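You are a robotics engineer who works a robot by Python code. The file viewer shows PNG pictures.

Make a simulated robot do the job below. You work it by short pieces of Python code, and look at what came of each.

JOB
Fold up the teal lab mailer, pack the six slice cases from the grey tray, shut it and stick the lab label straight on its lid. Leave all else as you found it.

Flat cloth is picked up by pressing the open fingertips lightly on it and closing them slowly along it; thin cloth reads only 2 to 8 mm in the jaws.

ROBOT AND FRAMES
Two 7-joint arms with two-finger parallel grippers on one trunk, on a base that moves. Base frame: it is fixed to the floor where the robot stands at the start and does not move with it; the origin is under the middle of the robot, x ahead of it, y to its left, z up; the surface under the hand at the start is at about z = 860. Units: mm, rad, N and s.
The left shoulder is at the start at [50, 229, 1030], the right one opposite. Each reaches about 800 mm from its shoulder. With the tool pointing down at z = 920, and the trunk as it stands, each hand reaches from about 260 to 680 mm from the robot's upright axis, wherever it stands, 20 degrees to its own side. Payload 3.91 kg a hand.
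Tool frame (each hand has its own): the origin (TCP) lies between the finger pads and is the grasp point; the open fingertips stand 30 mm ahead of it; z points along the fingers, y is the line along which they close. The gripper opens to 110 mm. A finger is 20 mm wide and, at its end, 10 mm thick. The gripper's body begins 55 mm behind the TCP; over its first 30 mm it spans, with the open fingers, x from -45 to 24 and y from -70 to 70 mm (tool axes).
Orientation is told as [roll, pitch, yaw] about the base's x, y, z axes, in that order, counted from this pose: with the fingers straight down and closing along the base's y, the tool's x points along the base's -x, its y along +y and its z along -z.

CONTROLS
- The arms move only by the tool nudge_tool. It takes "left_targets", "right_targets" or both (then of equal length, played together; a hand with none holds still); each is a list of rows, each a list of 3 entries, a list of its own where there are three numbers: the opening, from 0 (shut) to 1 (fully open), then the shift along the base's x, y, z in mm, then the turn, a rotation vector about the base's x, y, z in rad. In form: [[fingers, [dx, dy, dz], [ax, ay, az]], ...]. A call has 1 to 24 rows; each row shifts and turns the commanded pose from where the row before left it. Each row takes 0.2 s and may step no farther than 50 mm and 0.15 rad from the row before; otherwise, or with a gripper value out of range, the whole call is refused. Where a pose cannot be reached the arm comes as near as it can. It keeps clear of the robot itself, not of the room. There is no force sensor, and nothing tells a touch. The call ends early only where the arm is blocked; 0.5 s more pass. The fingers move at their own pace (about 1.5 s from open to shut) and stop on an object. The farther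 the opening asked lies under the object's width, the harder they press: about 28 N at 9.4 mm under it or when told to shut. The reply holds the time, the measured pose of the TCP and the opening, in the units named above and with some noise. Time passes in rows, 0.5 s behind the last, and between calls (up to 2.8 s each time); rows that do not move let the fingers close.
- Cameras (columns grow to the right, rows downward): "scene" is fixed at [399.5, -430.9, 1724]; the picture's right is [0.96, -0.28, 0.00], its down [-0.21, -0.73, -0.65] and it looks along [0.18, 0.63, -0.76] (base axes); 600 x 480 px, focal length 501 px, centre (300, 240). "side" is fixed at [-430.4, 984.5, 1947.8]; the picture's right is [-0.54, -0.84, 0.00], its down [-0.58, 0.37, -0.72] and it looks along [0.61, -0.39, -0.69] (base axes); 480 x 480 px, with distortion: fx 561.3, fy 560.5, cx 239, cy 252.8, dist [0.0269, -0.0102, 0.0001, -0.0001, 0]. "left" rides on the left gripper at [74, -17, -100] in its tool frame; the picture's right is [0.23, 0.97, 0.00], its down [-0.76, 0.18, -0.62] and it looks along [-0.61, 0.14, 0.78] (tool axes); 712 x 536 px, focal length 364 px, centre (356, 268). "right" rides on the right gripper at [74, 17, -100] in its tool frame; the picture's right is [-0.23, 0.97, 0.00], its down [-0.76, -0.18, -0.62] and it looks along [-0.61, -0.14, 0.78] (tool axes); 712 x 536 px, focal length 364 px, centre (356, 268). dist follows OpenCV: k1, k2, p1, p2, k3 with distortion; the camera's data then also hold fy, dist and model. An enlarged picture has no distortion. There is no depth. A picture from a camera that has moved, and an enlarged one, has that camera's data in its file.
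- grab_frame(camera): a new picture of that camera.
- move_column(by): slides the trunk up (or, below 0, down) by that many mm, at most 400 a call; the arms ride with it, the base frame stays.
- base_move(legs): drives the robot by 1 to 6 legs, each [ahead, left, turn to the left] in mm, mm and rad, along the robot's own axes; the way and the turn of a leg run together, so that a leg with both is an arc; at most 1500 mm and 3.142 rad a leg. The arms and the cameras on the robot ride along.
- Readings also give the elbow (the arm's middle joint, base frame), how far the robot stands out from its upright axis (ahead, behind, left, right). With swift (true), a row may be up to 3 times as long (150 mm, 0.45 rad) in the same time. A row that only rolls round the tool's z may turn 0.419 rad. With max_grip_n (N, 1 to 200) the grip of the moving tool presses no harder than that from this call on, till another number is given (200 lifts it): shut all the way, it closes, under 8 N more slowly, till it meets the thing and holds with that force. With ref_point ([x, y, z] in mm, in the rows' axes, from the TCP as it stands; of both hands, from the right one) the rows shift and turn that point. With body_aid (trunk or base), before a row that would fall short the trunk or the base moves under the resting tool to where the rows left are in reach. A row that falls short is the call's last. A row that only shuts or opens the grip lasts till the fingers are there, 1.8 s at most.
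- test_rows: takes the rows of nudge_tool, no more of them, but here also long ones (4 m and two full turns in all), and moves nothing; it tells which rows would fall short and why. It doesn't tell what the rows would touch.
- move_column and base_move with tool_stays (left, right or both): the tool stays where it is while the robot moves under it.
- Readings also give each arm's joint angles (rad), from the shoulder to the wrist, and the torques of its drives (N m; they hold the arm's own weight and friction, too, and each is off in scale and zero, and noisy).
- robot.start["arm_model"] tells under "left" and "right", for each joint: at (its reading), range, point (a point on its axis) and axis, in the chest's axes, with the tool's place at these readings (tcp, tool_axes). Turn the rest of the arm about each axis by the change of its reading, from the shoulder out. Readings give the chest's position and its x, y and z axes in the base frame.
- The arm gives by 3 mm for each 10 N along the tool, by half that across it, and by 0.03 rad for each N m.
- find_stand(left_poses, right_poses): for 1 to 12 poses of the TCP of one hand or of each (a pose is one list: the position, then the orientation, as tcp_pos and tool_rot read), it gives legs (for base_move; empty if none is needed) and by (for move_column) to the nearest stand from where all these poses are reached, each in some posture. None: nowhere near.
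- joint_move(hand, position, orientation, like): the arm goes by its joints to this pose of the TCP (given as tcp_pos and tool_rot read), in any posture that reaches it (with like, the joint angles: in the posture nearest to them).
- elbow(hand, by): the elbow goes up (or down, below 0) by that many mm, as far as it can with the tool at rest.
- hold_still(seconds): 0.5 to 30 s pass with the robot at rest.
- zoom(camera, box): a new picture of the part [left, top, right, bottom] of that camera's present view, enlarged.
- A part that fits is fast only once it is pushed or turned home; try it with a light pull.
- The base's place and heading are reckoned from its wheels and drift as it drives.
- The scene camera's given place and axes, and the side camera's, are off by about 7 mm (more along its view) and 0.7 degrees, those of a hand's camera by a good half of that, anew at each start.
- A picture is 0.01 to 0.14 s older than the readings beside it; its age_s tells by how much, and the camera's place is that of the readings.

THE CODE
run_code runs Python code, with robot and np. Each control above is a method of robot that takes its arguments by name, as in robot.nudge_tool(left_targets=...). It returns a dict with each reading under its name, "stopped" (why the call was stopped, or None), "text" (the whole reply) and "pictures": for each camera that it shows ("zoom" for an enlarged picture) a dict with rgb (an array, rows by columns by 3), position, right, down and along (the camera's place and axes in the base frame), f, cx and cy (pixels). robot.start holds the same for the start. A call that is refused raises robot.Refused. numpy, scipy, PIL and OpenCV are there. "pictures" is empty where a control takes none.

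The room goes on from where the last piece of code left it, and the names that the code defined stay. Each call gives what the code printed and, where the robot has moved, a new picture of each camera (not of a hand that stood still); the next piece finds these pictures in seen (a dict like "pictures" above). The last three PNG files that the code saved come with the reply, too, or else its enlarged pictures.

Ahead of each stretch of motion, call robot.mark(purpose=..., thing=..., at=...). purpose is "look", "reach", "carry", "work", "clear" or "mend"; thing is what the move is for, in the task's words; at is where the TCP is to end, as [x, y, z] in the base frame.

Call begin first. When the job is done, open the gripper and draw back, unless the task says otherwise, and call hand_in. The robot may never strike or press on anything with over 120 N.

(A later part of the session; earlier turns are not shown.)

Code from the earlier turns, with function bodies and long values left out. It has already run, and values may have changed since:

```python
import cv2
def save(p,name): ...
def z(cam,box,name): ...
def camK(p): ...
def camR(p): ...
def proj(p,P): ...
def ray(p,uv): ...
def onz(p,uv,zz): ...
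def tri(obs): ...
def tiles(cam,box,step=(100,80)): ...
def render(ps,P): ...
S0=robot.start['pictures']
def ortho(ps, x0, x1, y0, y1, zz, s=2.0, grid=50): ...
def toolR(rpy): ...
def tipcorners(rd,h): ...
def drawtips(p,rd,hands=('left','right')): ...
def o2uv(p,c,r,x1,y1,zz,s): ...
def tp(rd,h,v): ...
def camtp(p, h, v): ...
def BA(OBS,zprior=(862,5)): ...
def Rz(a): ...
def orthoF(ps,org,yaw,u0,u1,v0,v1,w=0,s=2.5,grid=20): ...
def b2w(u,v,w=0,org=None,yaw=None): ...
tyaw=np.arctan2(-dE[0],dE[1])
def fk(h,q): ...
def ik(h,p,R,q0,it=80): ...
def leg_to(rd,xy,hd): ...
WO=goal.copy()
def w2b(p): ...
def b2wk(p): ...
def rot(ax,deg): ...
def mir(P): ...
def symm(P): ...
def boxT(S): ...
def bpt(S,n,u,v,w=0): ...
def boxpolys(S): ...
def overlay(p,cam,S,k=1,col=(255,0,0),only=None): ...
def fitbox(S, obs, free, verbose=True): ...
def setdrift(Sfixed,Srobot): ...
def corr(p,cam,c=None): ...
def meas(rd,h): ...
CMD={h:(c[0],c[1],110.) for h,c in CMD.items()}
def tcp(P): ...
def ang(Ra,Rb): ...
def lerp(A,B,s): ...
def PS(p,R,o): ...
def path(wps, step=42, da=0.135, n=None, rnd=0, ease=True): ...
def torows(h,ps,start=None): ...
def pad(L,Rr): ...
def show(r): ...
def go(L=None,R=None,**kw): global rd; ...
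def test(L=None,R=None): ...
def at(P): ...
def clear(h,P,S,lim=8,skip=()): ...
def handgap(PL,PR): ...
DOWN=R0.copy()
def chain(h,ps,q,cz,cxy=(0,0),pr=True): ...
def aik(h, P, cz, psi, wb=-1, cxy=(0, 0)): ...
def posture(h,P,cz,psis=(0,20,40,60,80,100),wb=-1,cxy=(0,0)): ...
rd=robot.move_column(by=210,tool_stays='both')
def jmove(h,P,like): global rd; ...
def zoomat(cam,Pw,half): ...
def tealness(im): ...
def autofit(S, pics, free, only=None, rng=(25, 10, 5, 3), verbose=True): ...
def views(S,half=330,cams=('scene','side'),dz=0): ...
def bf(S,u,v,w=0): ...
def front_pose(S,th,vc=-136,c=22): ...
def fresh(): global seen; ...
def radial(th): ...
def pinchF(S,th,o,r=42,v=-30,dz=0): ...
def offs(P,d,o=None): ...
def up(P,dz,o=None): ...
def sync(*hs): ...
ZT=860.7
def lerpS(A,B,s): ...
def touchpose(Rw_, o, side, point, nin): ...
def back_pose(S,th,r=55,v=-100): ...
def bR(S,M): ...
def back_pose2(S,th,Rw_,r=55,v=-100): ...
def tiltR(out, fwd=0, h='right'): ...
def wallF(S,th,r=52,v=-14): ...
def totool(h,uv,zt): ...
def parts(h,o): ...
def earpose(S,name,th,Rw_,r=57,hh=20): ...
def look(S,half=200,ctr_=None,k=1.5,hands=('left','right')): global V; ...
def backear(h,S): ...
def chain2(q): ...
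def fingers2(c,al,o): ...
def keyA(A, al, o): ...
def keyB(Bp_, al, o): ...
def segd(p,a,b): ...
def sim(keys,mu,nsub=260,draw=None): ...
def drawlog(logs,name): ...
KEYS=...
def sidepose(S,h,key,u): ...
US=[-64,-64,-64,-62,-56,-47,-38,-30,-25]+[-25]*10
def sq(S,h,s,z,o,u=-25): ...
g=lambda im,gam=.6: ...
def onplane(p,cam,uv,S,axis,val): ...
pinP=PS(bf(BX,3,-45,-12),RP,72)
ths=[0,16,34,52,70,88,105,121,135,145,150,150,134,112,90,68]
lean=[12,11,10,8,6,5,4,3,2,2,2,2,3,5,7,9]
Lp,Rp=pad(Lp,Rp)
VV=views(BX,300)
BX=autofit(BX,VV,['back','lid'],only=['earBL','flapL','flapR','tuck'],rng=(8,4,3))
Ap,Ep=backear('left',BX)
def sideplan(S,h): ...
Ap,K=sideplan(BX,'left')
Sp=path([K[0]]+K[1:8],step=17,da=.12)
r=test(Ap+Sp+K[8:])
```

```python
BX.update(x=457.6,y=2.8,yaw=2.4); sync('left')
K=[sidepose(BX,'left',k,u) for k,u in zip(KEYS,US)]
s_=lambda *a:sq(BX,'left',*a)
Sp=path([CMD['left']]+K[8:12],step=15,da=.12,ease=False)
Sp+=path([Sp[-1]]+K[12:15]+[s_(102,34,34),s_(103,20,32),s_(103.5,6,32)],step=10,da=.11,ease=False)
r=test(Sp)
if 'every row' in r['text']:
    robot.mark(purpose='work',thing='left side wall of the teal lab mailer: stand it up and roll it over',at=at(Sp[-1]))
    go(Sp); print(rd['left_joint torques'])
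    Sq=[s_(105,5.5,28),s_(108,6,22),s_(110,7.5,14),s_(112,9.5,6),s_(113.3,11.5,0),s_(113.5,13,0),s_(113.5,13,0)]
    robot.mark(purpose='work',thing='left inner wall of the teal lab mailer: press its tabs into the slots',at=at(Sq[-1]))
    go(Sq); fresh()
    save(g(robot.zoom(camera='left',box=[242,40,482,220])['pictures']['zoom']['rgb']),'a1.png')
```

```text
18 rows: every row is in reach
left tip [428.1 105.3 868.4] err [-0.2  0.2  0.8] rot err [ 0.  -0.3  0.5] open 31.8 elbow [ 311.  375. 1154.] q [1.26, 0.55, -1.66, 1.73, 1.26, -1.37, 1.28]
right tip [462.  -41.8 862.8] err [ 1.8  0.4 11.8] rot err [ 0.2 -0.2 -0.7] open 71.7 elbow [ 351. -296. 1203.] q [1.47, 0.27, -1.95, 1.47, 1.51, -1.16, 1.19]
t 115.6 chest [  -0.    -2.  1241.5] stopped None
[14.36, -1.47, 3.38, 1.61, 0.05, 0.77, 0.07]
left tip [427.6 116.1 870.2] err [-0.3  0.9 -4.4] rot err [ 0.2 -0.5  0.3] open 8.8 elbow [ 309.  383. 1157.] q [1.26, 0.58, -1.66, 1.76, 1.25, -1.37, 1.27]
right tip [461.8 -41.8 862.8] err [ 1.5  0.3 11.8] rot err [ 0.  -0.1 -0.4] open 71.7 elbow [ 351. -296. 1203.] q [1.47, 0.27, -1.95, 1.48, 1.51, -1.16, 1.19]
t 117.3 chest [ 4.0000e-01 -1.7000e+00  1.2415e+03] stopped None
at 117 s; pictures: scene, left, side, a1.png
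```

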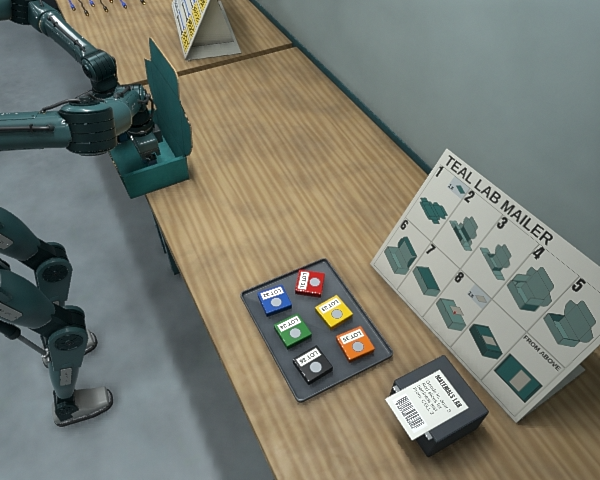

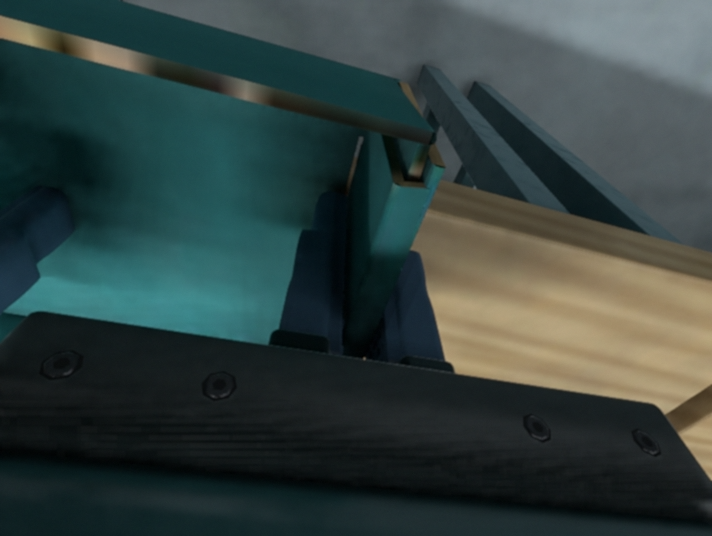

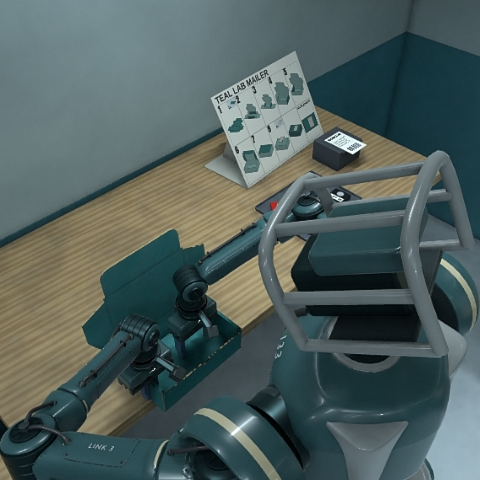

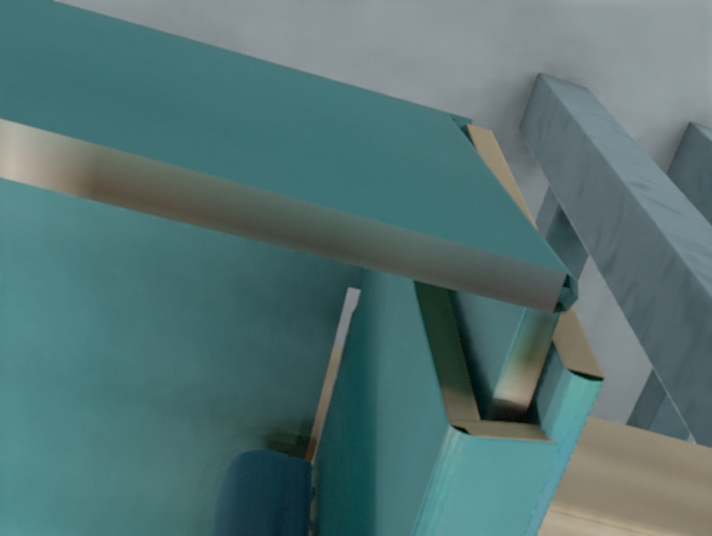

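```python
def orthoW(pics,x0,x1,y0,y1,zz,s=2.,grid=20):
    return orthoF([corr(p,c) for p,c in pics],WO+[0,0,zz],tyaw,x0,x1,y0,y1,0,s,grid)
tt=[(p,'scene') for p in tiles('scene',[235,250,500,465])]
save(orthoW(tt,470,860,-1000,-480,880,2.6),'a1.png')
pa=robot.zoom(camera='scene',box=[375,350,505,460])['pictures']['zoom']; pb=robot.zoom(camera='side',box=[300,110,380,190])['pictures']['zoom']
save(np.hstack([cv2.resize(g(p['rgb'],.75),None,fx=1.5,fy=1.5,interpolation=cv2.INTER_CUBIC) for p in(pa,pb)]),'a2.png')
```

```text
at 117 s; pictures: a1.png, a2.png
```

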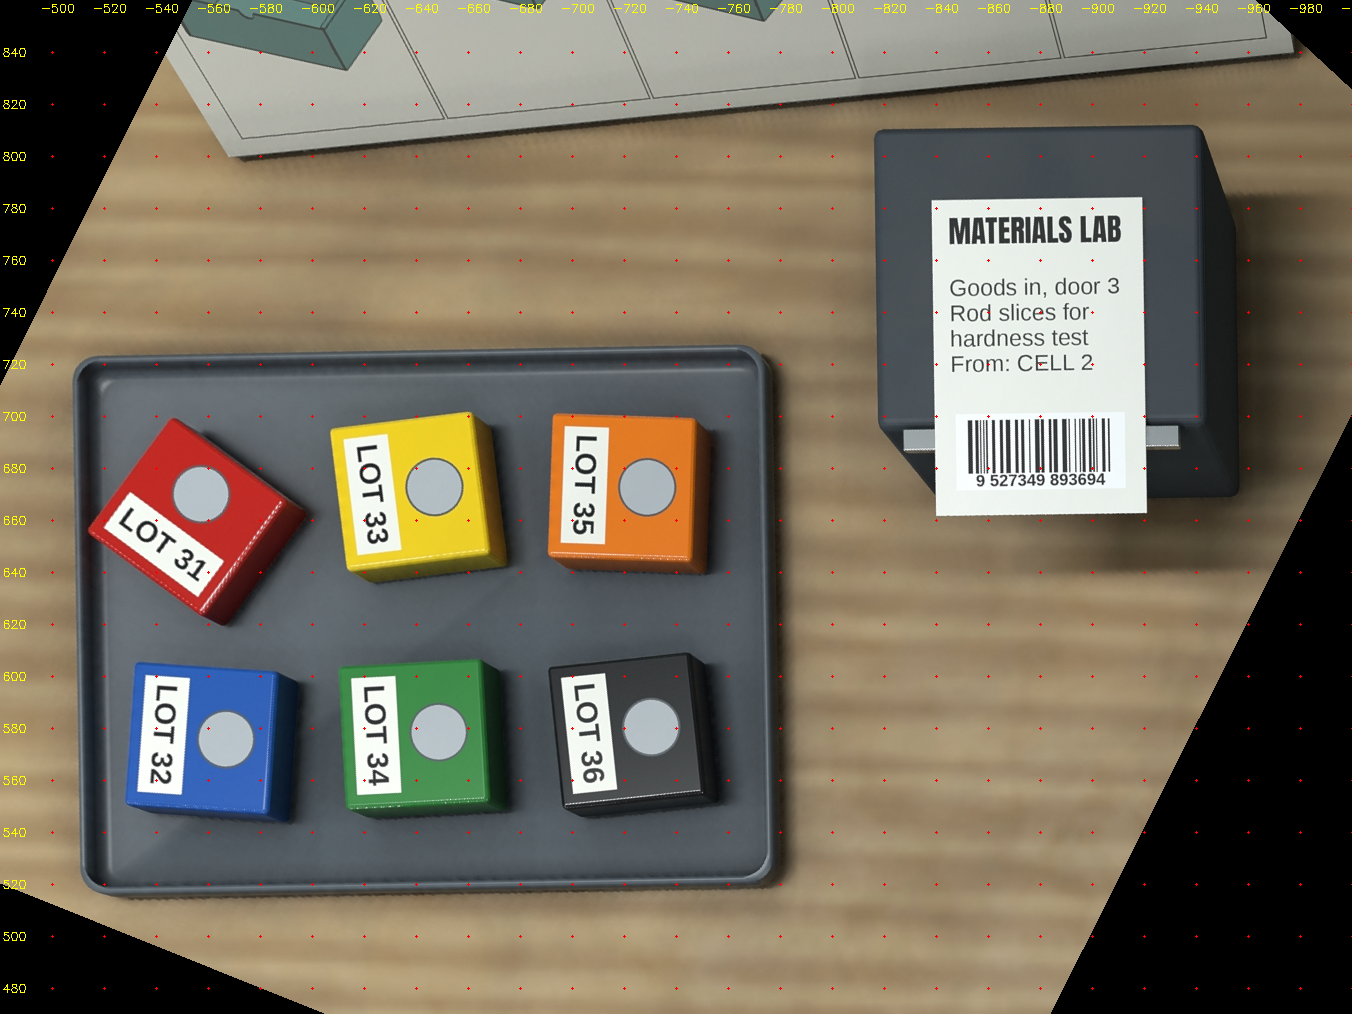

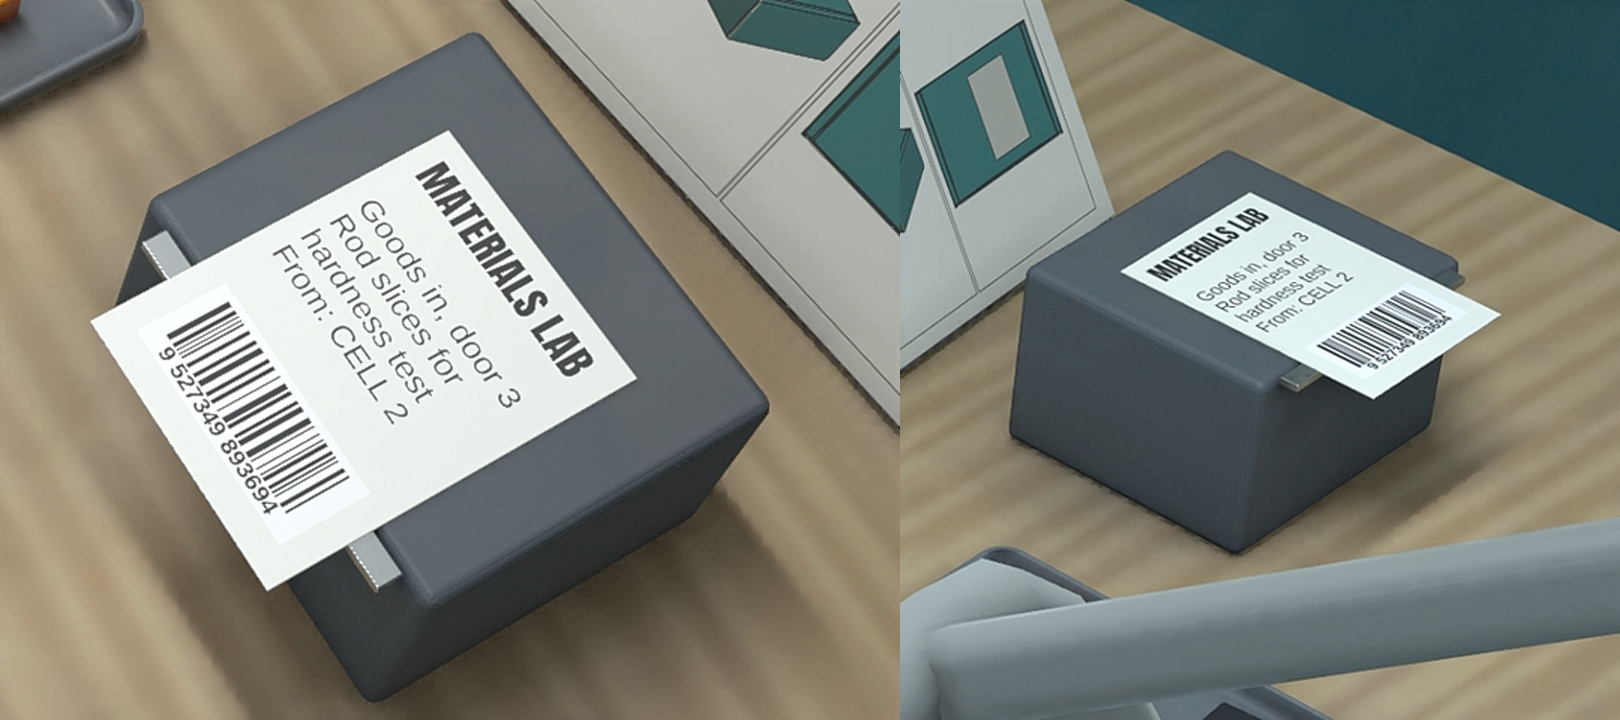

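```python
def triW(obs):
    X,e=tri([(corr(p,c),np.array(uv,float)) for p,c,uv in obs]); return b2wk(X).round(1),np.round(e,1)
LB=[]
for nm,a,b in [('near left',(90,321),(1371,399)),('near right',(268,591),(1501,315)),('far right',(637,379),(1250,193)),('far left',(449,130),(1120,270)),('bar left',(141,243),(1297,388))]:
    X,e=triW([(pa,'scene',np.array(a)/1.5),(pb,'side',(np.array(b)-[900,0])/1.5)]); print(nm,X,e); LB.append(X)
print('foot',b2wk(onz(corr(pa,'scene'),np.array((372,702))/1.5,ZT)),b2wk(onz(corr(pb,'side'),np.array((335,553))/1.5,ZT)))
print('table right end',b2wk(onz(corr(S0['side'],'side'),(447,168),ZT)))
```

```text
near left [ 641.3 -857.2  936.4] [0.3 0.3]
near right [ 642.  -933.3  936.7] [0.7 0.7]
far right [ 755.3 -931.6  936.8] [0.5 0.5]
far left [ 754.5 -855.9  937.3] [0.3 0.3]
bar left [ 664.8 -845.3  935.3] [0.5 0.5]
foot [ 677.6043414  -952.43993733  860.7       ] [ 675.72165617 -839.78308416  860.7       ]
table right end [  437.49281119 -1116.21115623   860.7       ]
at 117 s; pictures: none, as the robot has not moved
```

```python
BX.update(outL=90,brL=90,inL=88,earFL=90,earBL=90)
Sp=[s_(113.8,9,0),s_(113.8,5,0),s_(113.8,3,0),s_(113.8,3,0),s_(113.8,5.5,0)]
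robot.mark(purpose='work',thing='left inner wall of the teal lab mailer: seat the tabs',at=at(Sp[-1]))
go(Sp)
RC=rot('z',90)@DOWN
c=CMD['right']; Rh=PS([465,-215,985],RC,66)
Rp=path([c,up(c,25),PS([455,-60,965],c[1],66),Rh],rnd=[0,35])
r=test(None,Rp); print([clear('right',P,BX) for P in Rp]); print([handgap(CMD['left'],P)[0] for P in Rp])
if 'every row' in r['text']:
    robot.mark(purpose='reach',thing='slice cases in the grey tray',at=at(Rh))
    go(None,Rp); fresh()
    save(g(robot.zoom(camera='left',box=[242,40,482,220])['pictures']['zoom']['rgb']),'a1.png')
```

```text
left tip [427.5 116.  870.1] err [-0.3  0.6  3. ] rot err [ 0.3 -0.4  0.3] open 8.7 elbow [ 305.  382. 1154.] q [1.26, 0.58, -1.66, 1.75, 1.25, -1.37, 1.26]
right tip [461.7 -41.9 862.8] err [ 1.4  0.2 11.8] rot err [ 0.  -0.2 -0.4] open 71.7 elbow [ 352. -294. 1201.] q [1.47, 0.27, -1.95, 1.47, 1.5, -1.16, 1.19]
t 118.6 chest [-9.0000e-01 -5.0000e-01  1.2413e+03] stopped None
15 rows: every row is in reach
[{}, {}, {}, {}, {}, {}, {}, {}, {}, {}, {}, {}, {}, {}, {}]
[44.7, 53.3, 66.3, 80.9, 92.8, 104.1, 115.3, 126.8, 140.0, 154.4, 169.5, 186.1, 203.8, 222.1, 231.7]
left tip [427.8 113.9 870.7] err [-0.  -1.6  3.6] rot err [-0.  -0.6  0.3] open 8.7 elbow [ 304.  380. 1158.] q [1.25, 0.58, -1.66, 1.74, 1.24, -1.36, 1.26]
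right tip [ 464.4 -216.2  984.8] err [-0.6 -1.2 -0.2] rot err [-0.1  0.  -0.4] open 66.8 elbow [ 279. -441. 1263.] q [1.67, 0.82, -1.84, 1.78, 1.6, -1.37, -0.62]
t 122.0 chest [ 3.000e-01 -4.000e-01  1.246e+03] stopped None
at 122 s; pictures: scene, right, side, a1.png
```

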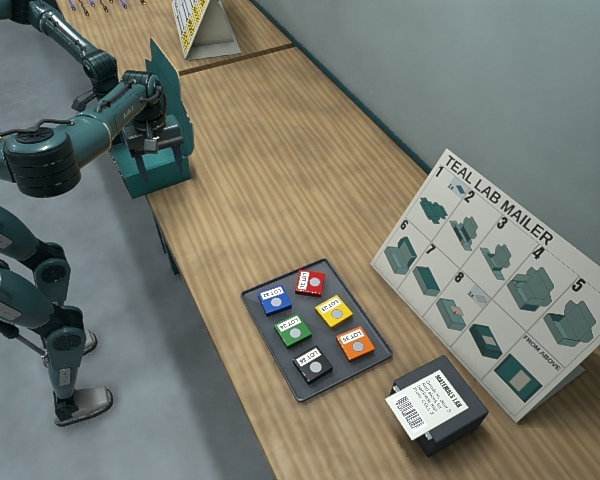

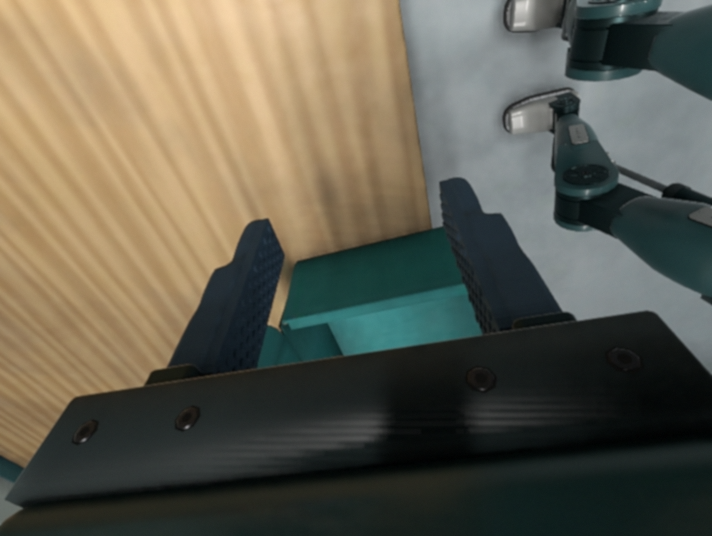

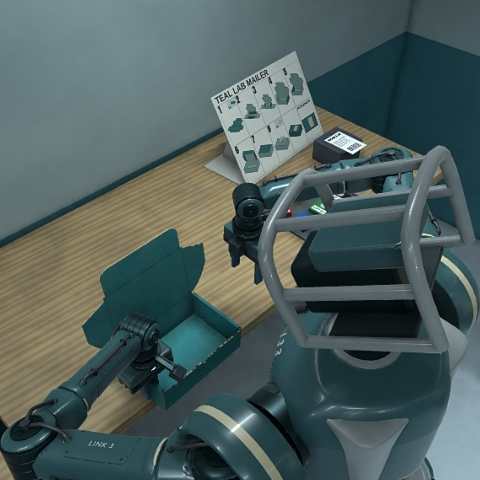

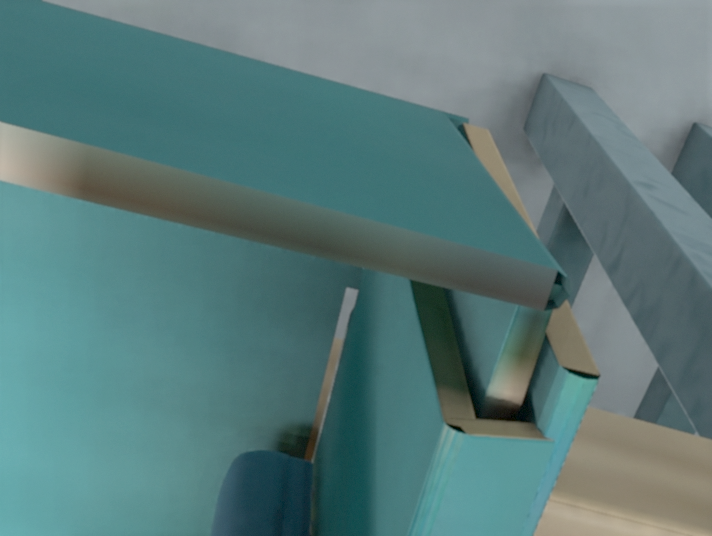

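```python
S4={**BX,'x':470,'y':50,'yaw':0}
c=CMD['left']; e=up(sq(S4,'left',113.8,5.5,0),8)
Lp=[up(c,5)]+path([up(c,7),e],step=16)
robot.mark(purpose='carry',thing='teal lab mailer: slide it beside the grey tray',at=(w2b(tcp(e)+[100,-350,0])).round().tolist())
go(Lp)
rd=robot.base_move(legs=[[100,-350,0]]); print(rd['text'])
sync('left','right')
```

```text
left tip [444.7 164.4 873. ] err [-0.3  0.6 -2.1] rot err [0.3 0.  0.3] open 8.7 elbow [ 291.  409. 1168.] q [1.26, 0.69, -1.65, 1.73, 1.28, -1.35, 1.09]
right tip [ 464.8 -215.5  984.2] err [-0.2 -0.5 -0.8] rot err [-0.2  0.1 -0.5] open 66.8 elbow [ 277. -442. 1264.] q [1.68, 0.82, -1.84, 1.78, 1.6, -1.37, -0.62]
t 124.4 chest [ 9.0000e-01 -1.1000e+00  1.2466e+03] stopped None
t: 128.1
left_tcp_pos: [399.8, 514.4, 902.6]
left_tool_rot: [0.003, 0.0, 0.21]
left_opening: 8.7
left_joint angles: [1.257, 0.688, -1.646, 1.726, 1.281, -1.347, 1.086]
left_joint torques: [16.99, 0.51, 3.72, 1.74, 0.08, -0.05, 0.06]
left_elbow: [201.7, 723.4, 1170.1]
right_tcp_pos: [498.6, 148.1, 1013.7]
right_tool_rot: [0.003, 0.002, 1.77]
right_opening: 66.8
right_joint angles: [1.674, 0.815, -1.838, 1.773, 1.604, -1.372, -0.616]
right_joint torques: [11.9, -0.98, 5.66, -0.76, 0.04, -0.09, 0.04]
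right_elbow: [364.2, -111.0, 1263.3]
trunk travel left (down, up): [-466.0, 37.0]
robot x, y, heading: [4.1, 263.9, 0.205]
stands out: [520.0, 295.0, 474.0, 509.0]
chest position: [0.7, 263.6, 1245.8]
chest axes: [[0.9786, 0.2056, -0.0001], [-0.2056, 0.9786, -0.0005], [0.0, 0.0006, 1.0]]
at 128 s; pictures: scene, right, left, side
```

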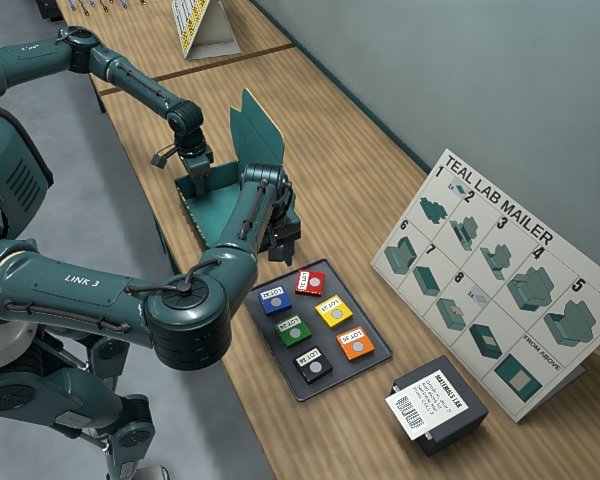

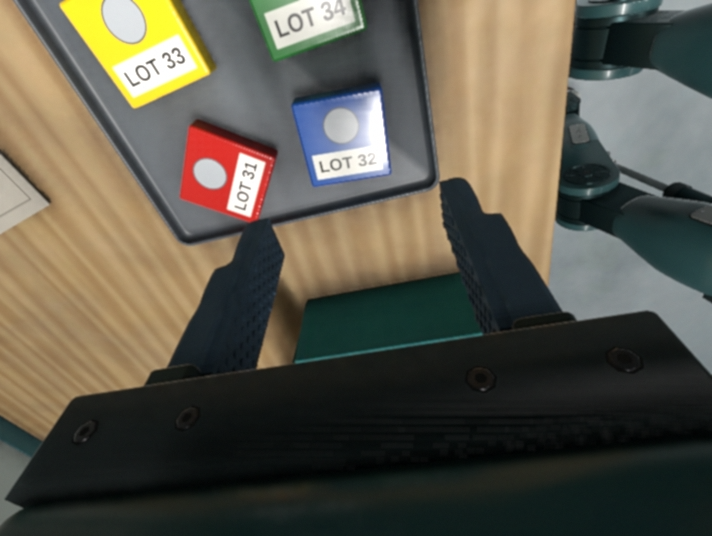

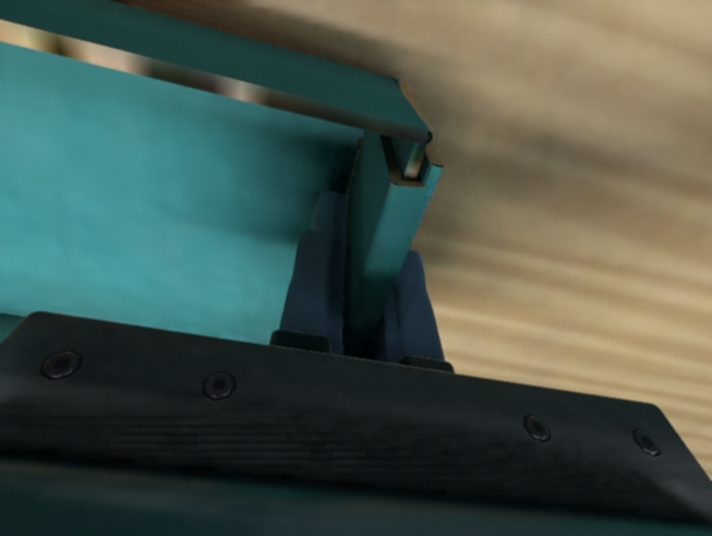

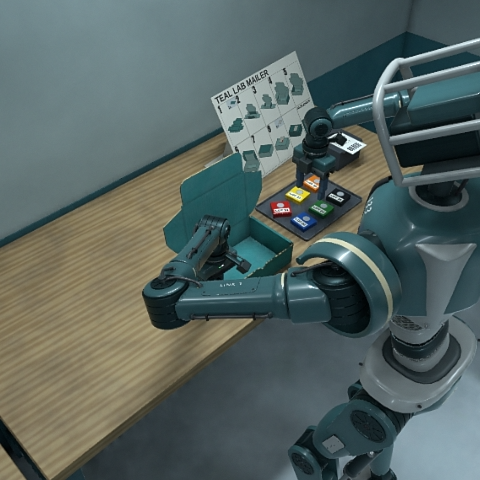

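```python
def blob(p,uv,tol=38):
    im=cv2.GaussianBlur(p['rgb'],(0,0),1.); m=np.zeros((im.shape[0]+2,im.shape[1]+2),np.uint8)
    cv2.floodFill(im.copy(),m,(int(uv[0]),int(uv[1])),0,(tol,)*3,(tol,)*3,4|cv2.FLOODFILL_FIXED_RANGE|cv2.FLOODFILL_MASK_ONLY|(1<<8))
    ys,xs=np.nonzero(m[1:-1,1:-1]); return np.array([xs.mean()+.5,ys.mean()+.5]),len(xs)
o2w=lambda c,r:np.array([860-r/2.6,-480-c/2.6,880])
circ=dict(red=o2w(201,494),blue=o2w(226,739),yellow=o2w(434,486),green=o2w(439,732),orange=o2w(647,486),black=o2w(651,726))
corn=dict(red=[(174,418),(284,499),(203,615),(89,531)],blue=[(136,662),(277,672),(267,813),(126,804)],yellow=[(331,430),(472,412),(489,553),(348,570)],green=[(339,667),(481,659),(489,800),(347,808)],orange=[(553,414),(696,418),(691,560),(548,556)],black=[(549,668),(690,653),(704,793),(563,807)])
pz=zoomat('right',np.array([620,-590,880.]),115); ps_=zoomat('side',np.array([620,-630,880.]),150); pc=zoomat('scene',np.array([620,-630,880.]),150)
A_=[];B_=[]
for n,P in circ.items():
    ob=[(p,c,blob(p,proj(corr(p,c),w2b(P))[0])[0]) for p,c in((pc,'scene'),(ps_,'side'))]
    print(n,triW(ob))
for n,uv in(('red',(210,173)),('blue',(341,125)),('yellow',(124,19))):
    b_,cnt=blob(seen['right'],uv,25); print(n,cnt,[b2wk(onz(corr(seen['right'],'right'),b_,zz)).round(1) for zz in(879,881,883)],circ[n].round(1))
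save(np.hstack([pc['rgb'],ps_['rgb']]),'a1.png'); save(pz['rgb'],'a2.png')
```

```text
red (array([ 669.3, -558.3,  881.1]), array([0.3, 0.3]))
blue (array([ 575.3, -567.9,  881.2]), array([0.4, 0.4]))
yellow (array([ 672.1, -648. ,  881.1]), array([0.3, 0.3]))
green (array([ 577.8, -649.7,  881.2]), array([0.5, 0.5]))
orange (array([ 672.2, -729.5,  881.1]), array([0.1, 0.1]))
black (array([ 579.8, -731.4,  881.2]), array([0.5, 0.5]))
red 629 [array([ 665.8, -558.2,  879. ]), array([ 664.8, -558.9,  881. ]), array([ 663.8, -559.6,  883. ])] [ 670.  -557.3  880. ]
blue 1101 [array([ 568.8, -567.4,  879. ]), array([ 568.6, -567.9,  881. ]), array([ 568.4, -568.5,  883. ])] [ 575.8 -566.9  880. ]
yellow 1267 [array([ 668.9, -647.9,  879. ]), array([ 667.9, -647.8,  881. ]), array([ 666.8, -647.7,  883. ])] [ 673.1 -646.9  880. ]
at 128 s; pictures: a1.png, a2.png
```

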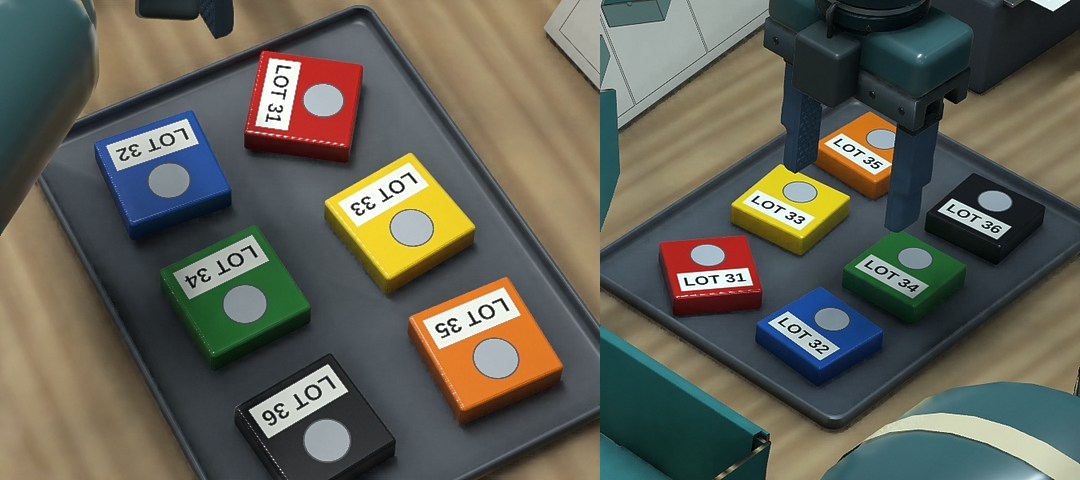

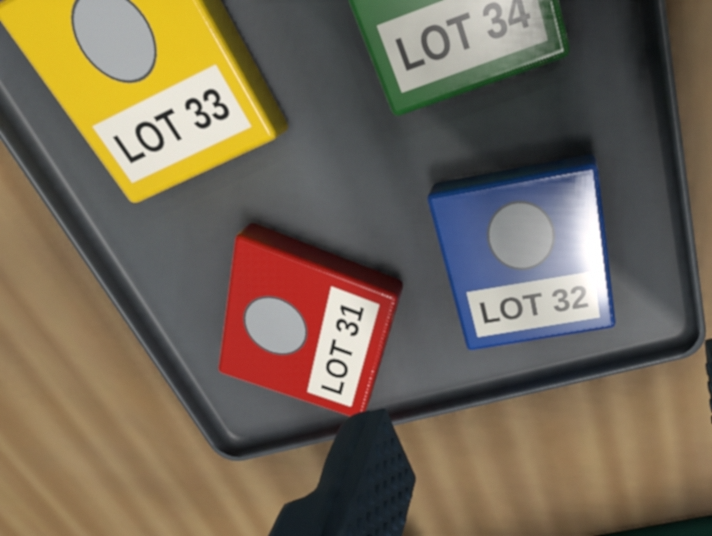

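```python
cR=corr(pz,'right'); off=np.mean([b2wk(onz(cR,uv,880.7))-t for uv,t in(((521,235),(575.3,-567.9,880.7)),((275,325),(669.3,-558.3,880.7)))],0); print('offset',off.round(1))
setdrift(dict(x=620,y=-600,yaw=0),dict(x=620+off[0],y=-600+off[1],yaw=0))
CASE={}
for n,cs in corn.items():
    P=np.array([o2w(*c) for c in cs]); d=(P[0]-P[3])+(P[1]-P[2]); e=(P[0]-P[1])+(P[3]-P[2])
    yw=(np.degrees(np.arctan2(d[1],d[0]))+np.degrees(np.arctan2(-e[0],e[1])))/2
    CASE[n]=(P.mean(0)+[-.7,-.9,0]+off*[1,1,0],yw); print(n,CASE[n][0].round(1),round(yw,1),np.linalg.norm(d)/2,np.linalg.norm(e)/2)
c=corr(pc,'scene'); T_=onz(c,(458,402),881); print('case height px check',[(zz,proj(c,[T_[0],T_[1],zz])[0].round()) for zz in(865,863,861)])
m=meas(rd,'left'); BX.update(x=m[0][0]+25,y=m[0][1]-113.8,yaw=0.3)
def flappose(S,h,o,e=103,d=23,diag=55):
    X='L' if h=='left' else 'R'; sg=1 if h=='left' else -1
    R,t=boxT(S)['flap'+X]; a=np.radians(diag)
    zt=np.array([-np.sin(a),-sg*np.cos(a),0]); xt=np.array([-np.cos(a),sg*np.sin(a),0])
    return PS(R@np.array([147+e,sg*(107+d),-1.35])+t,R@np.c_[xt,np.cross(zt,xt),zt],o)
BX.update(back=87,lid=-3.5)
Lw=offs(flappose(BX,'left',34),[0,0,-85]); c=CMD['left']; c0=up(c,-3)
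Lp=[c0,offs(c0,[0,0,0],20),offs(c0,[0,0,0],30)]+path([offs(c0,[0,0,0],30),up(c0,95,30),Lw],rnd=25,step=36)
def casepose(n,z,o=66): return PS([*CASE[n][0][:2],z],rot('z',90+CASE[n][1])@DOWN,o)
Rp=path([CMD['right'],casepose('blue',915),casepose('blue',893)],rnd=15,n=6)
print([clear('left',P,BX) for P in Lp[2:]]); r=test(Lp,Rp)
if 'every row' in r['text']:
    robot.mark(purpose='clear',thing='teal lab mailer: set it down and let go',at=at(Lw))
    go(Lp,Rp); fresh()
    VV=views(BX,220); BX=autofit(BX,VV,['x','y','yaw'],only=['base','outL','outR','front'],rng=(6,3)); BX=autofit(BX,VV,['back','lid'],only=['flapL','flapR','tuck'],rng=(8,4,3))
    look(BX,190,(0,0,70))
```

```text
offset [-4.2 -0.7  0. ]
red [ 656.7 -553.7  880. ] -36.2 54.39180944693096 53.50199078306788
blue [ 571.3 -559.1  880. ] -3.9 54.55881414751818 54.35372041614933
yellow [ 666.1 -639.3  880. ] 7.0 54.43258954646315 54.64686254304837
green [ 572.9 -640.9  880. ] 3.2 54.31798769268097 54.70198983864933
orange [ 667.8 -720.9  880. ] -1.8 54.64923111571157 55.02151273734052
black [ 574.2 -722.6  880. ] 5.8 53.923364972345944 54.516771752983104
case height px check [(865, array([455., 418.])), (863, array([455., 420.])), (861, array([455., 422.]))]
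[{'base:tip-': 6.5}, {}, {}, {}, {}, {}, {}, {}, {}, {}, {}, {}, {}, {}, {}, {}, {}]
19 rows: every row is in reach
left tip [ 665.6 -116.4 1105.7] err [ 1.1 -0.9  0.4] rot err [0.3 0.1 0. ] open 32.9 elbow [ 395.   64. 1224.] q [1.45, 0.69, -1.16, 1.0, 1.92, -1.7, -1.16]
right tip [ 570.5 -560.4  894.3] err [-0.8 -1.2  1.3] rot err [-0.1 -0.1 -0.2] open 66.8 elbow [ 389. -776. 1222.] q [1.49, 0.75, -1.88, 1.66, 1.47, -1.22, -0.56]
t 133.0 chest [  98.1 -347.7 1245.8] stopped None
{'x': 566.39, 'y': -299.78, 'yaw': 0.11} n 35 med 1.31
{'back': 84.51, 'lid': -0.18} n 106 med 0.42
at 133 s; pictures: scene, right, left, side, a1.png, a2.png
```

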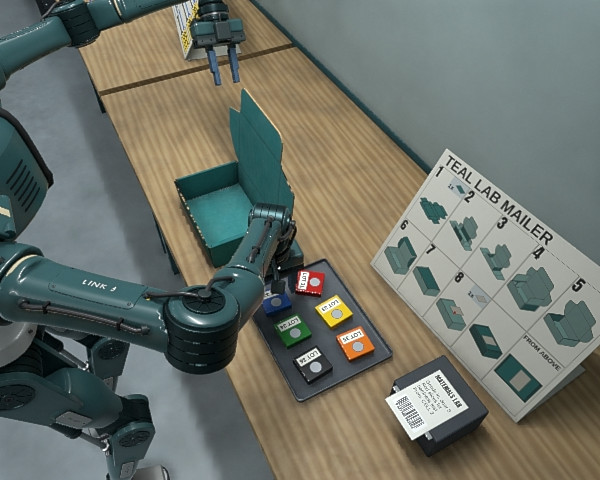

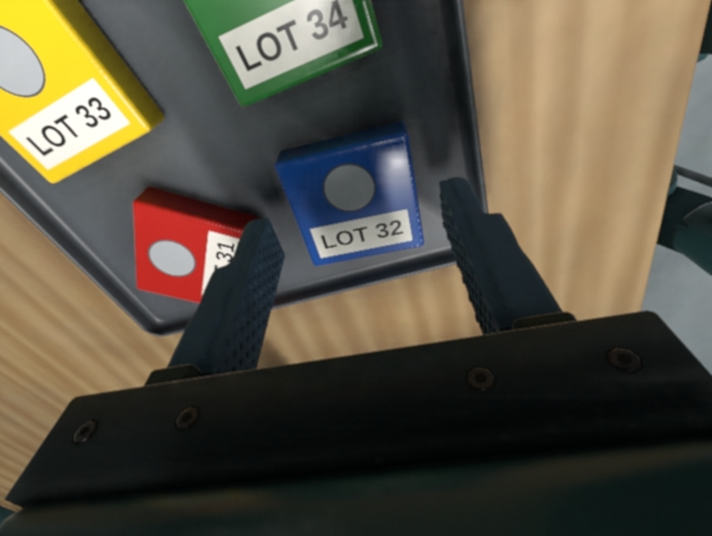

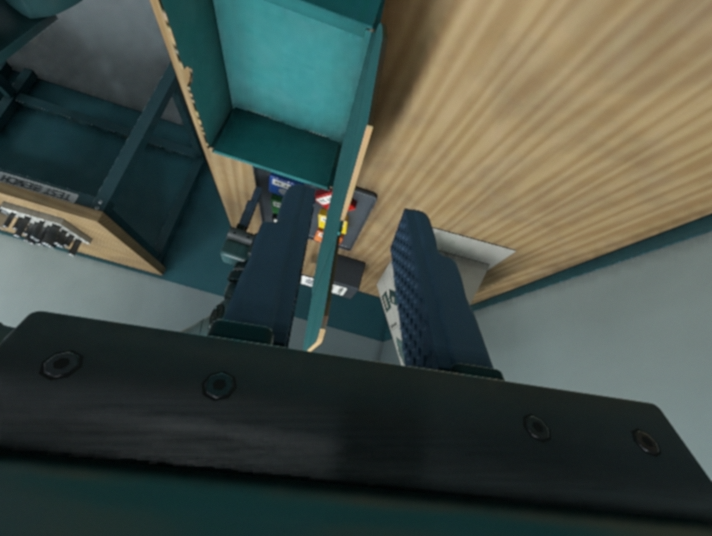

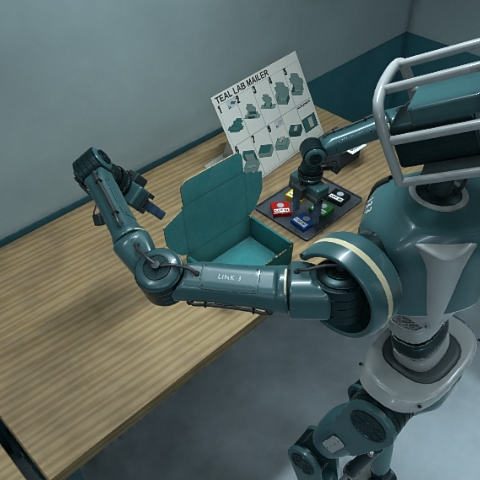

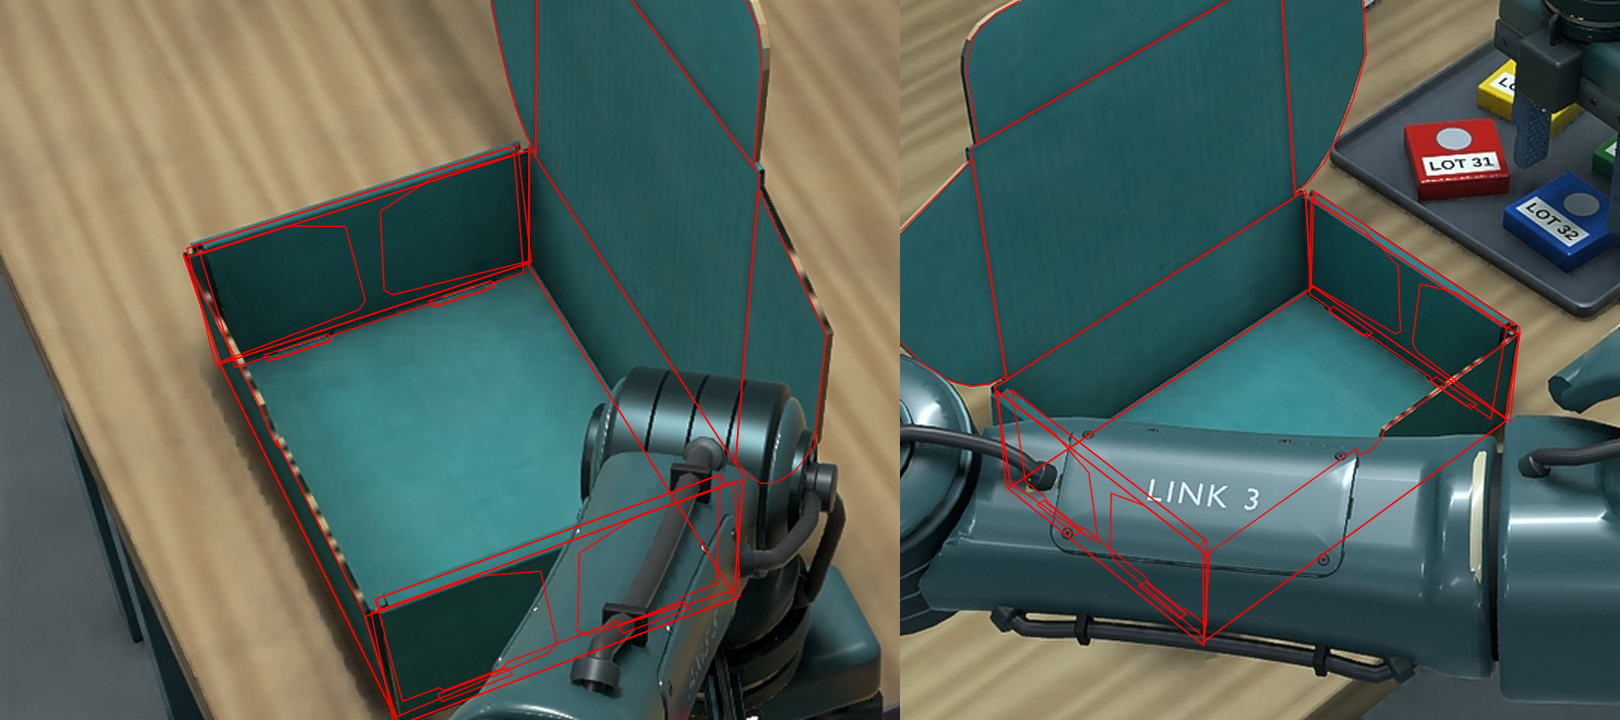

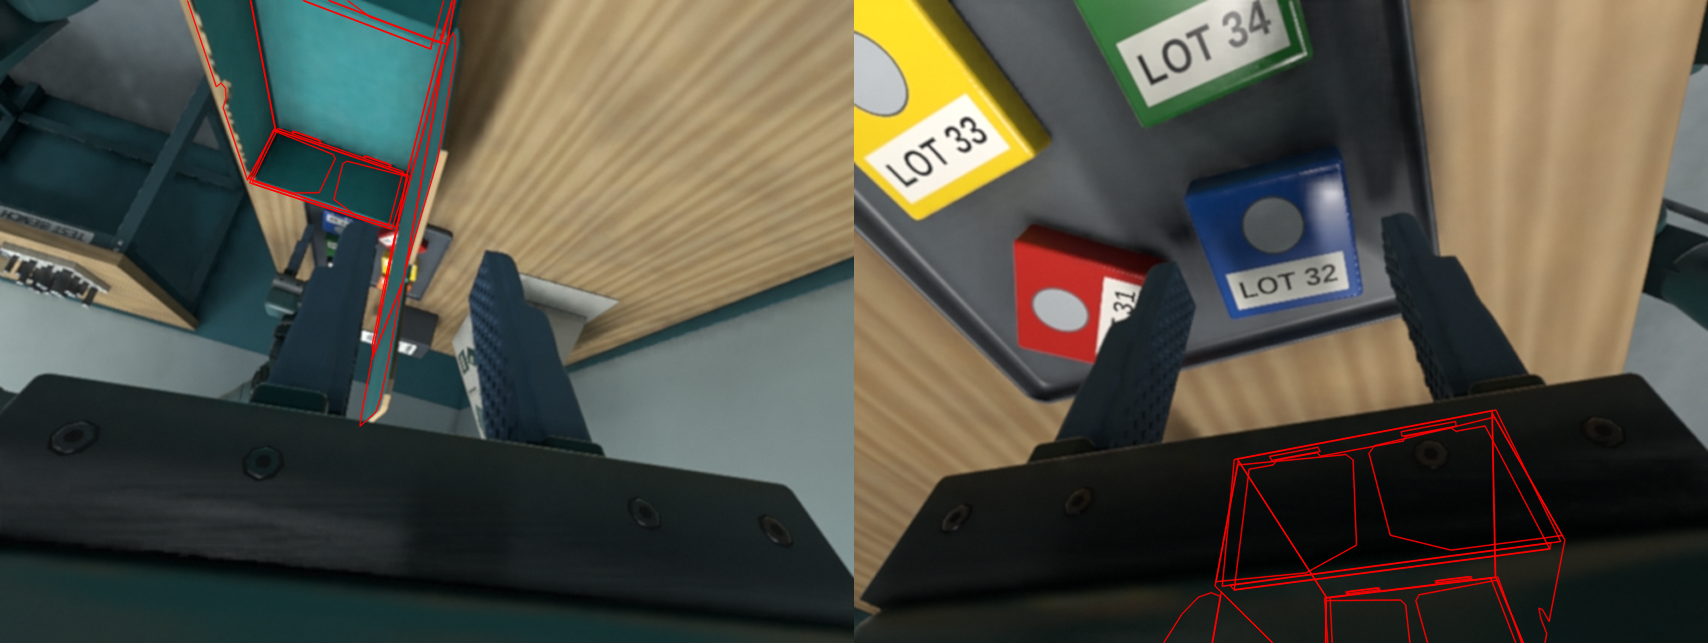

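```python
BX.update(x=568,y=-299,yaw=0.2,back=86.5,lid=-2)
cR=corr(seen['right'],'right'); print(b2wk(onz(cR,(349.5,187.5),880.7)).round(1),np.array([575.3,-567.9])+off[:2], b2wk(onz(cR,(171.5,258),880.7)).round(1),np.array([669.3,-558.3])+off[:2])
sync('right')
ZG=868.5
def pick(n):
    o=67; P=casepose(n,ZG,o)
    return [casepose(n,ZG+12,o),casepose(n,ZG+3,o),P,offs(P,[0,0,0],44)]
def carry(n,v,layer):
    P=CMD['right']; D=PS(bf(BX,6,v,ZG-863+.3+18*layer),bR(BX,RC),44)
    mid=PS([min(P[0][0],600),-520,962],lerp(P,D,.8)[1],44); over=PS([D[0][0],-440,962],D[1],44)
    W=[P,up(P,32),mid]+([over] if n!='blue' else [])+[PS([D[0][0],D[0][1],962],D[1],44),up(D,14)]
    return path(W,rnd=[10,40,30,22] if n!='blue' else [10,40,22],step=44)+[up(D,4),D]
robot.mark(purpose='reach',thing='blue slice case',at=at(casepose('blue',ZG)))
go(None,pick('blue'),max_grip_n=16)
Cp=carry('blue',63,0); print([(P[0].round().tolist(),clear('right',P,BX,12,skip=['base'])) for P in Cp],handgap(CMD['left'],Cp[-1]),min(handgap(CMD['left'],P) for P in Cp))
r=test(None,Cp)
if 50<rd['right_opening']<58 and 'every row' in r['text']:
    robot.mark(purpose='carry',thing='blue slice case',at=at(Cp[-1]))
    go(None,Cp)
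```

```text
[ 569.4 -568.7  880.7] [ 571.06126822 -568.62672235] [ 663.5 -559.1  880.7] [ 665.06126822 -559.02672235]
left tip [ 665.6 -116.4 1105.7] err [ 1.1 -0.9  0.4] rot err [0.3 0.1 0. ] open 32.9 elbow [ 395.   64. 1224.] q [1.45, 0.69, -1.16, 1.0, 1.92, -1.7, -1.16]
right tip [ 570.6 -560.   869. ] err [-0.7 -0.8  0.5] rot err [-0.1 -0.  -0.1] open 55.7 elbow [ 394. -768. 1206.] q [1.44, 0.73, -1.89, 1.62, 1.44, -1.17, -0.57]
t 134.6 chest [  98.1 -347.7 1245.8] stopped None
[([571.0, -559.0, 889.0], {}), ([571.0, -543.0, 926.0], {}), ([571.0, -514.0, 955.0], {}), ([572.0, -474.0, 962.0], {}), ([572.0, -433.0, 962.0], {}), ([572.0, -392.0, 962.0], {}), ([573.0, -350.0, 962.0], {}), ([573.0, -309.0, 962.0], {}), ([574.0, -268.0, 962.0], {}), ([574.0, -236.0, 945.0], {}), ([574.0, -236.0, 903.0], {}), ([574.0, -236.0, 883.0], {}), ([574.0, -236.0, 873.0], {}), ([574.0, -236.0, 869.0], {'table:tip+': 8.1, 'table:tip-': 8.1})] (65.7, 'tip-', 'wrist') (65.7, 'tip-', 'wrist')
14 rows: every row is in reach
left tip [ 666.  -116.5 1105.7] err [ 1.5 -1.   0.4] rot err [0.3 0.1 0. ] open 32.9 elbow [ 396.   64. 1225.] q [1.47, 0.69, -1.18, 1.0, 1.94, -1.7, -1.16]
right tip [ 572.9 -238.4  870.3] err [-0.9 -2.4  1.5] rot err [0.2 0.2 0. ] open 55.0 elbow [ 442. -493. 1175.] q [1.36, -0.2, -1.81, 0.92, 1.53, -1.29, -0.42]
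t 137.9 chest [  98.2 -348.5 1242.1] stopped None
at 138 s; pictures: scene, right, side
```

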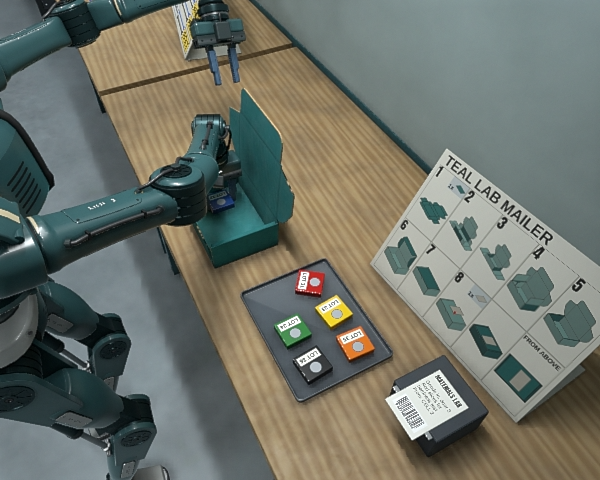

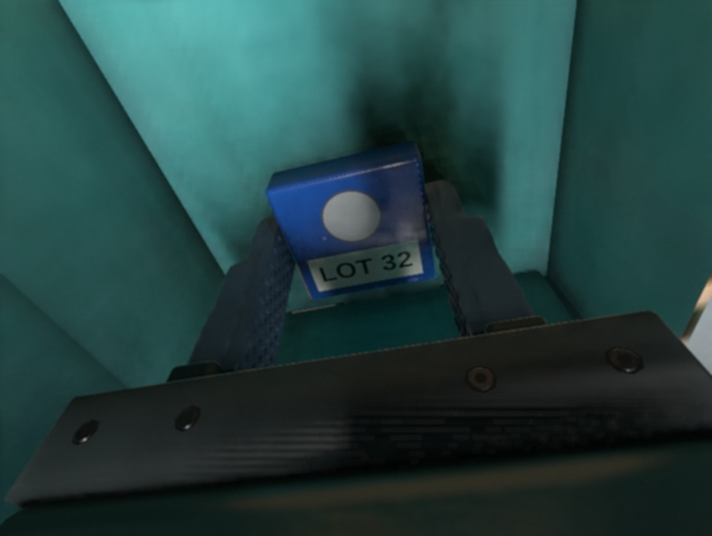

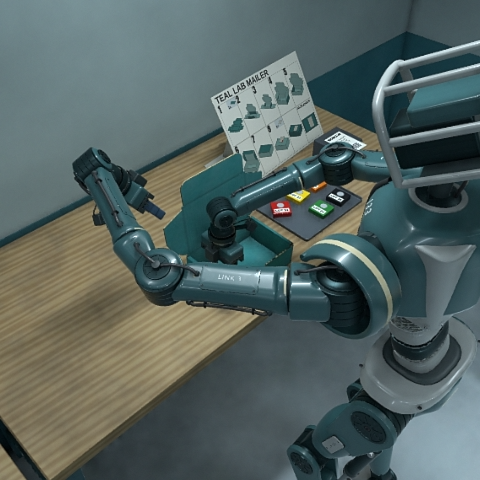

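```python
for n in CASE: CASE[n]=(CASE[n][0]+[-.8,0,0],CASE[n][1])
def back_to(n):
    P=CMD['right']; O=up(P,-1,67); T=casepose(n,ZG,67)
    W=[O,PS([P[0][0],P[0][1],956],P[1],67),PS([P[0][0],-450,956],P[1],67)]
    if T[0][0]>620: W.append(PS([600,-520,950],lerp(P,T,.3)[1],67))
    W+=[up(T,52),up(T,22)]
    return [O]+path(W,rnd=[22,30]+[35]*(len(W)-5)+[20],step=45)+pick(n)
def fetch(n,v,layer):
    Bk=back_to(n); bad=[c for c in(clear('right',P,BX,5,skip=['base']) for P in Bk) if c]; print('close:',bad)
    r=test(None,Bk)
    if 'every row' not in r['text'] or bad: return False
    robot.mark(purpose='reach',thing=n+' slice case',at=at(Bk[-1])); go(None,Bk)
    if not 50<rd['right_opening']<58: print('grip?'); return False
    Cp=carry(n,v,layer); bad=[c for c in(clear('right',P,BX,5,skip=['base']) for P in Cp) if c]; print('close:',bad)
    r=test(None,Cp)
    if 'every row' not in r['text'] or bad: return False
    robot.mark(purpose='carry',thing=n+' slice case',at=at(Cp[-1])); go(None,Cp); return True
fetch('green',0,0)
```

```text
close: []
18 rows: every row is in reach
left tip [ 665.9 -116.5 1105.8] err [ 1.4 -1.1  0.5] rot err [0.3 0.1 0. ] open 32.9 elbow [ 398.   65. 1222.] q [1.47, 0.69, -1.17, 1.0, 1.93, -1.7, -1.15]
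right tip [ 572.2 -641.1  868.6] err [ 0.  -0.3  0.1] rot err [ 0.2  0.  -0. ] open 55.0 elbow [ 352. -808. 1212.] q [1.47, 0.91, -1.9, 1.6, 1.49, -1.16, -0.91]
t 142.8 chest [  97.9 -347.8 1238.4] stopped None
close: []
14 rows: every row is in reach
left tip [ 665.9 -116.4 1105.7] err [ 1.4 -1.   0.4] rot err [0.3 0.1 0. ] open 32.9 elbow [ 398.   64. 1222.] q [1.46, 0.69, -1.17, 1.0, 1.93, -1.7, -1.15]
right tip [ 573.1 -299.1  870.6] err [-0.9 -0.1  1.8] rot err [-0.   0.1  0.4] open 55.0 elbow [ 457. -559. 1182.] q [1.4, 0.01, -1.84, 1.18, 1.51, -1.26, -0.38]
t 145.9 chest [  99.  -347.9 1241. ] stopped None
at 146 s; pictures: scene, right, side
```

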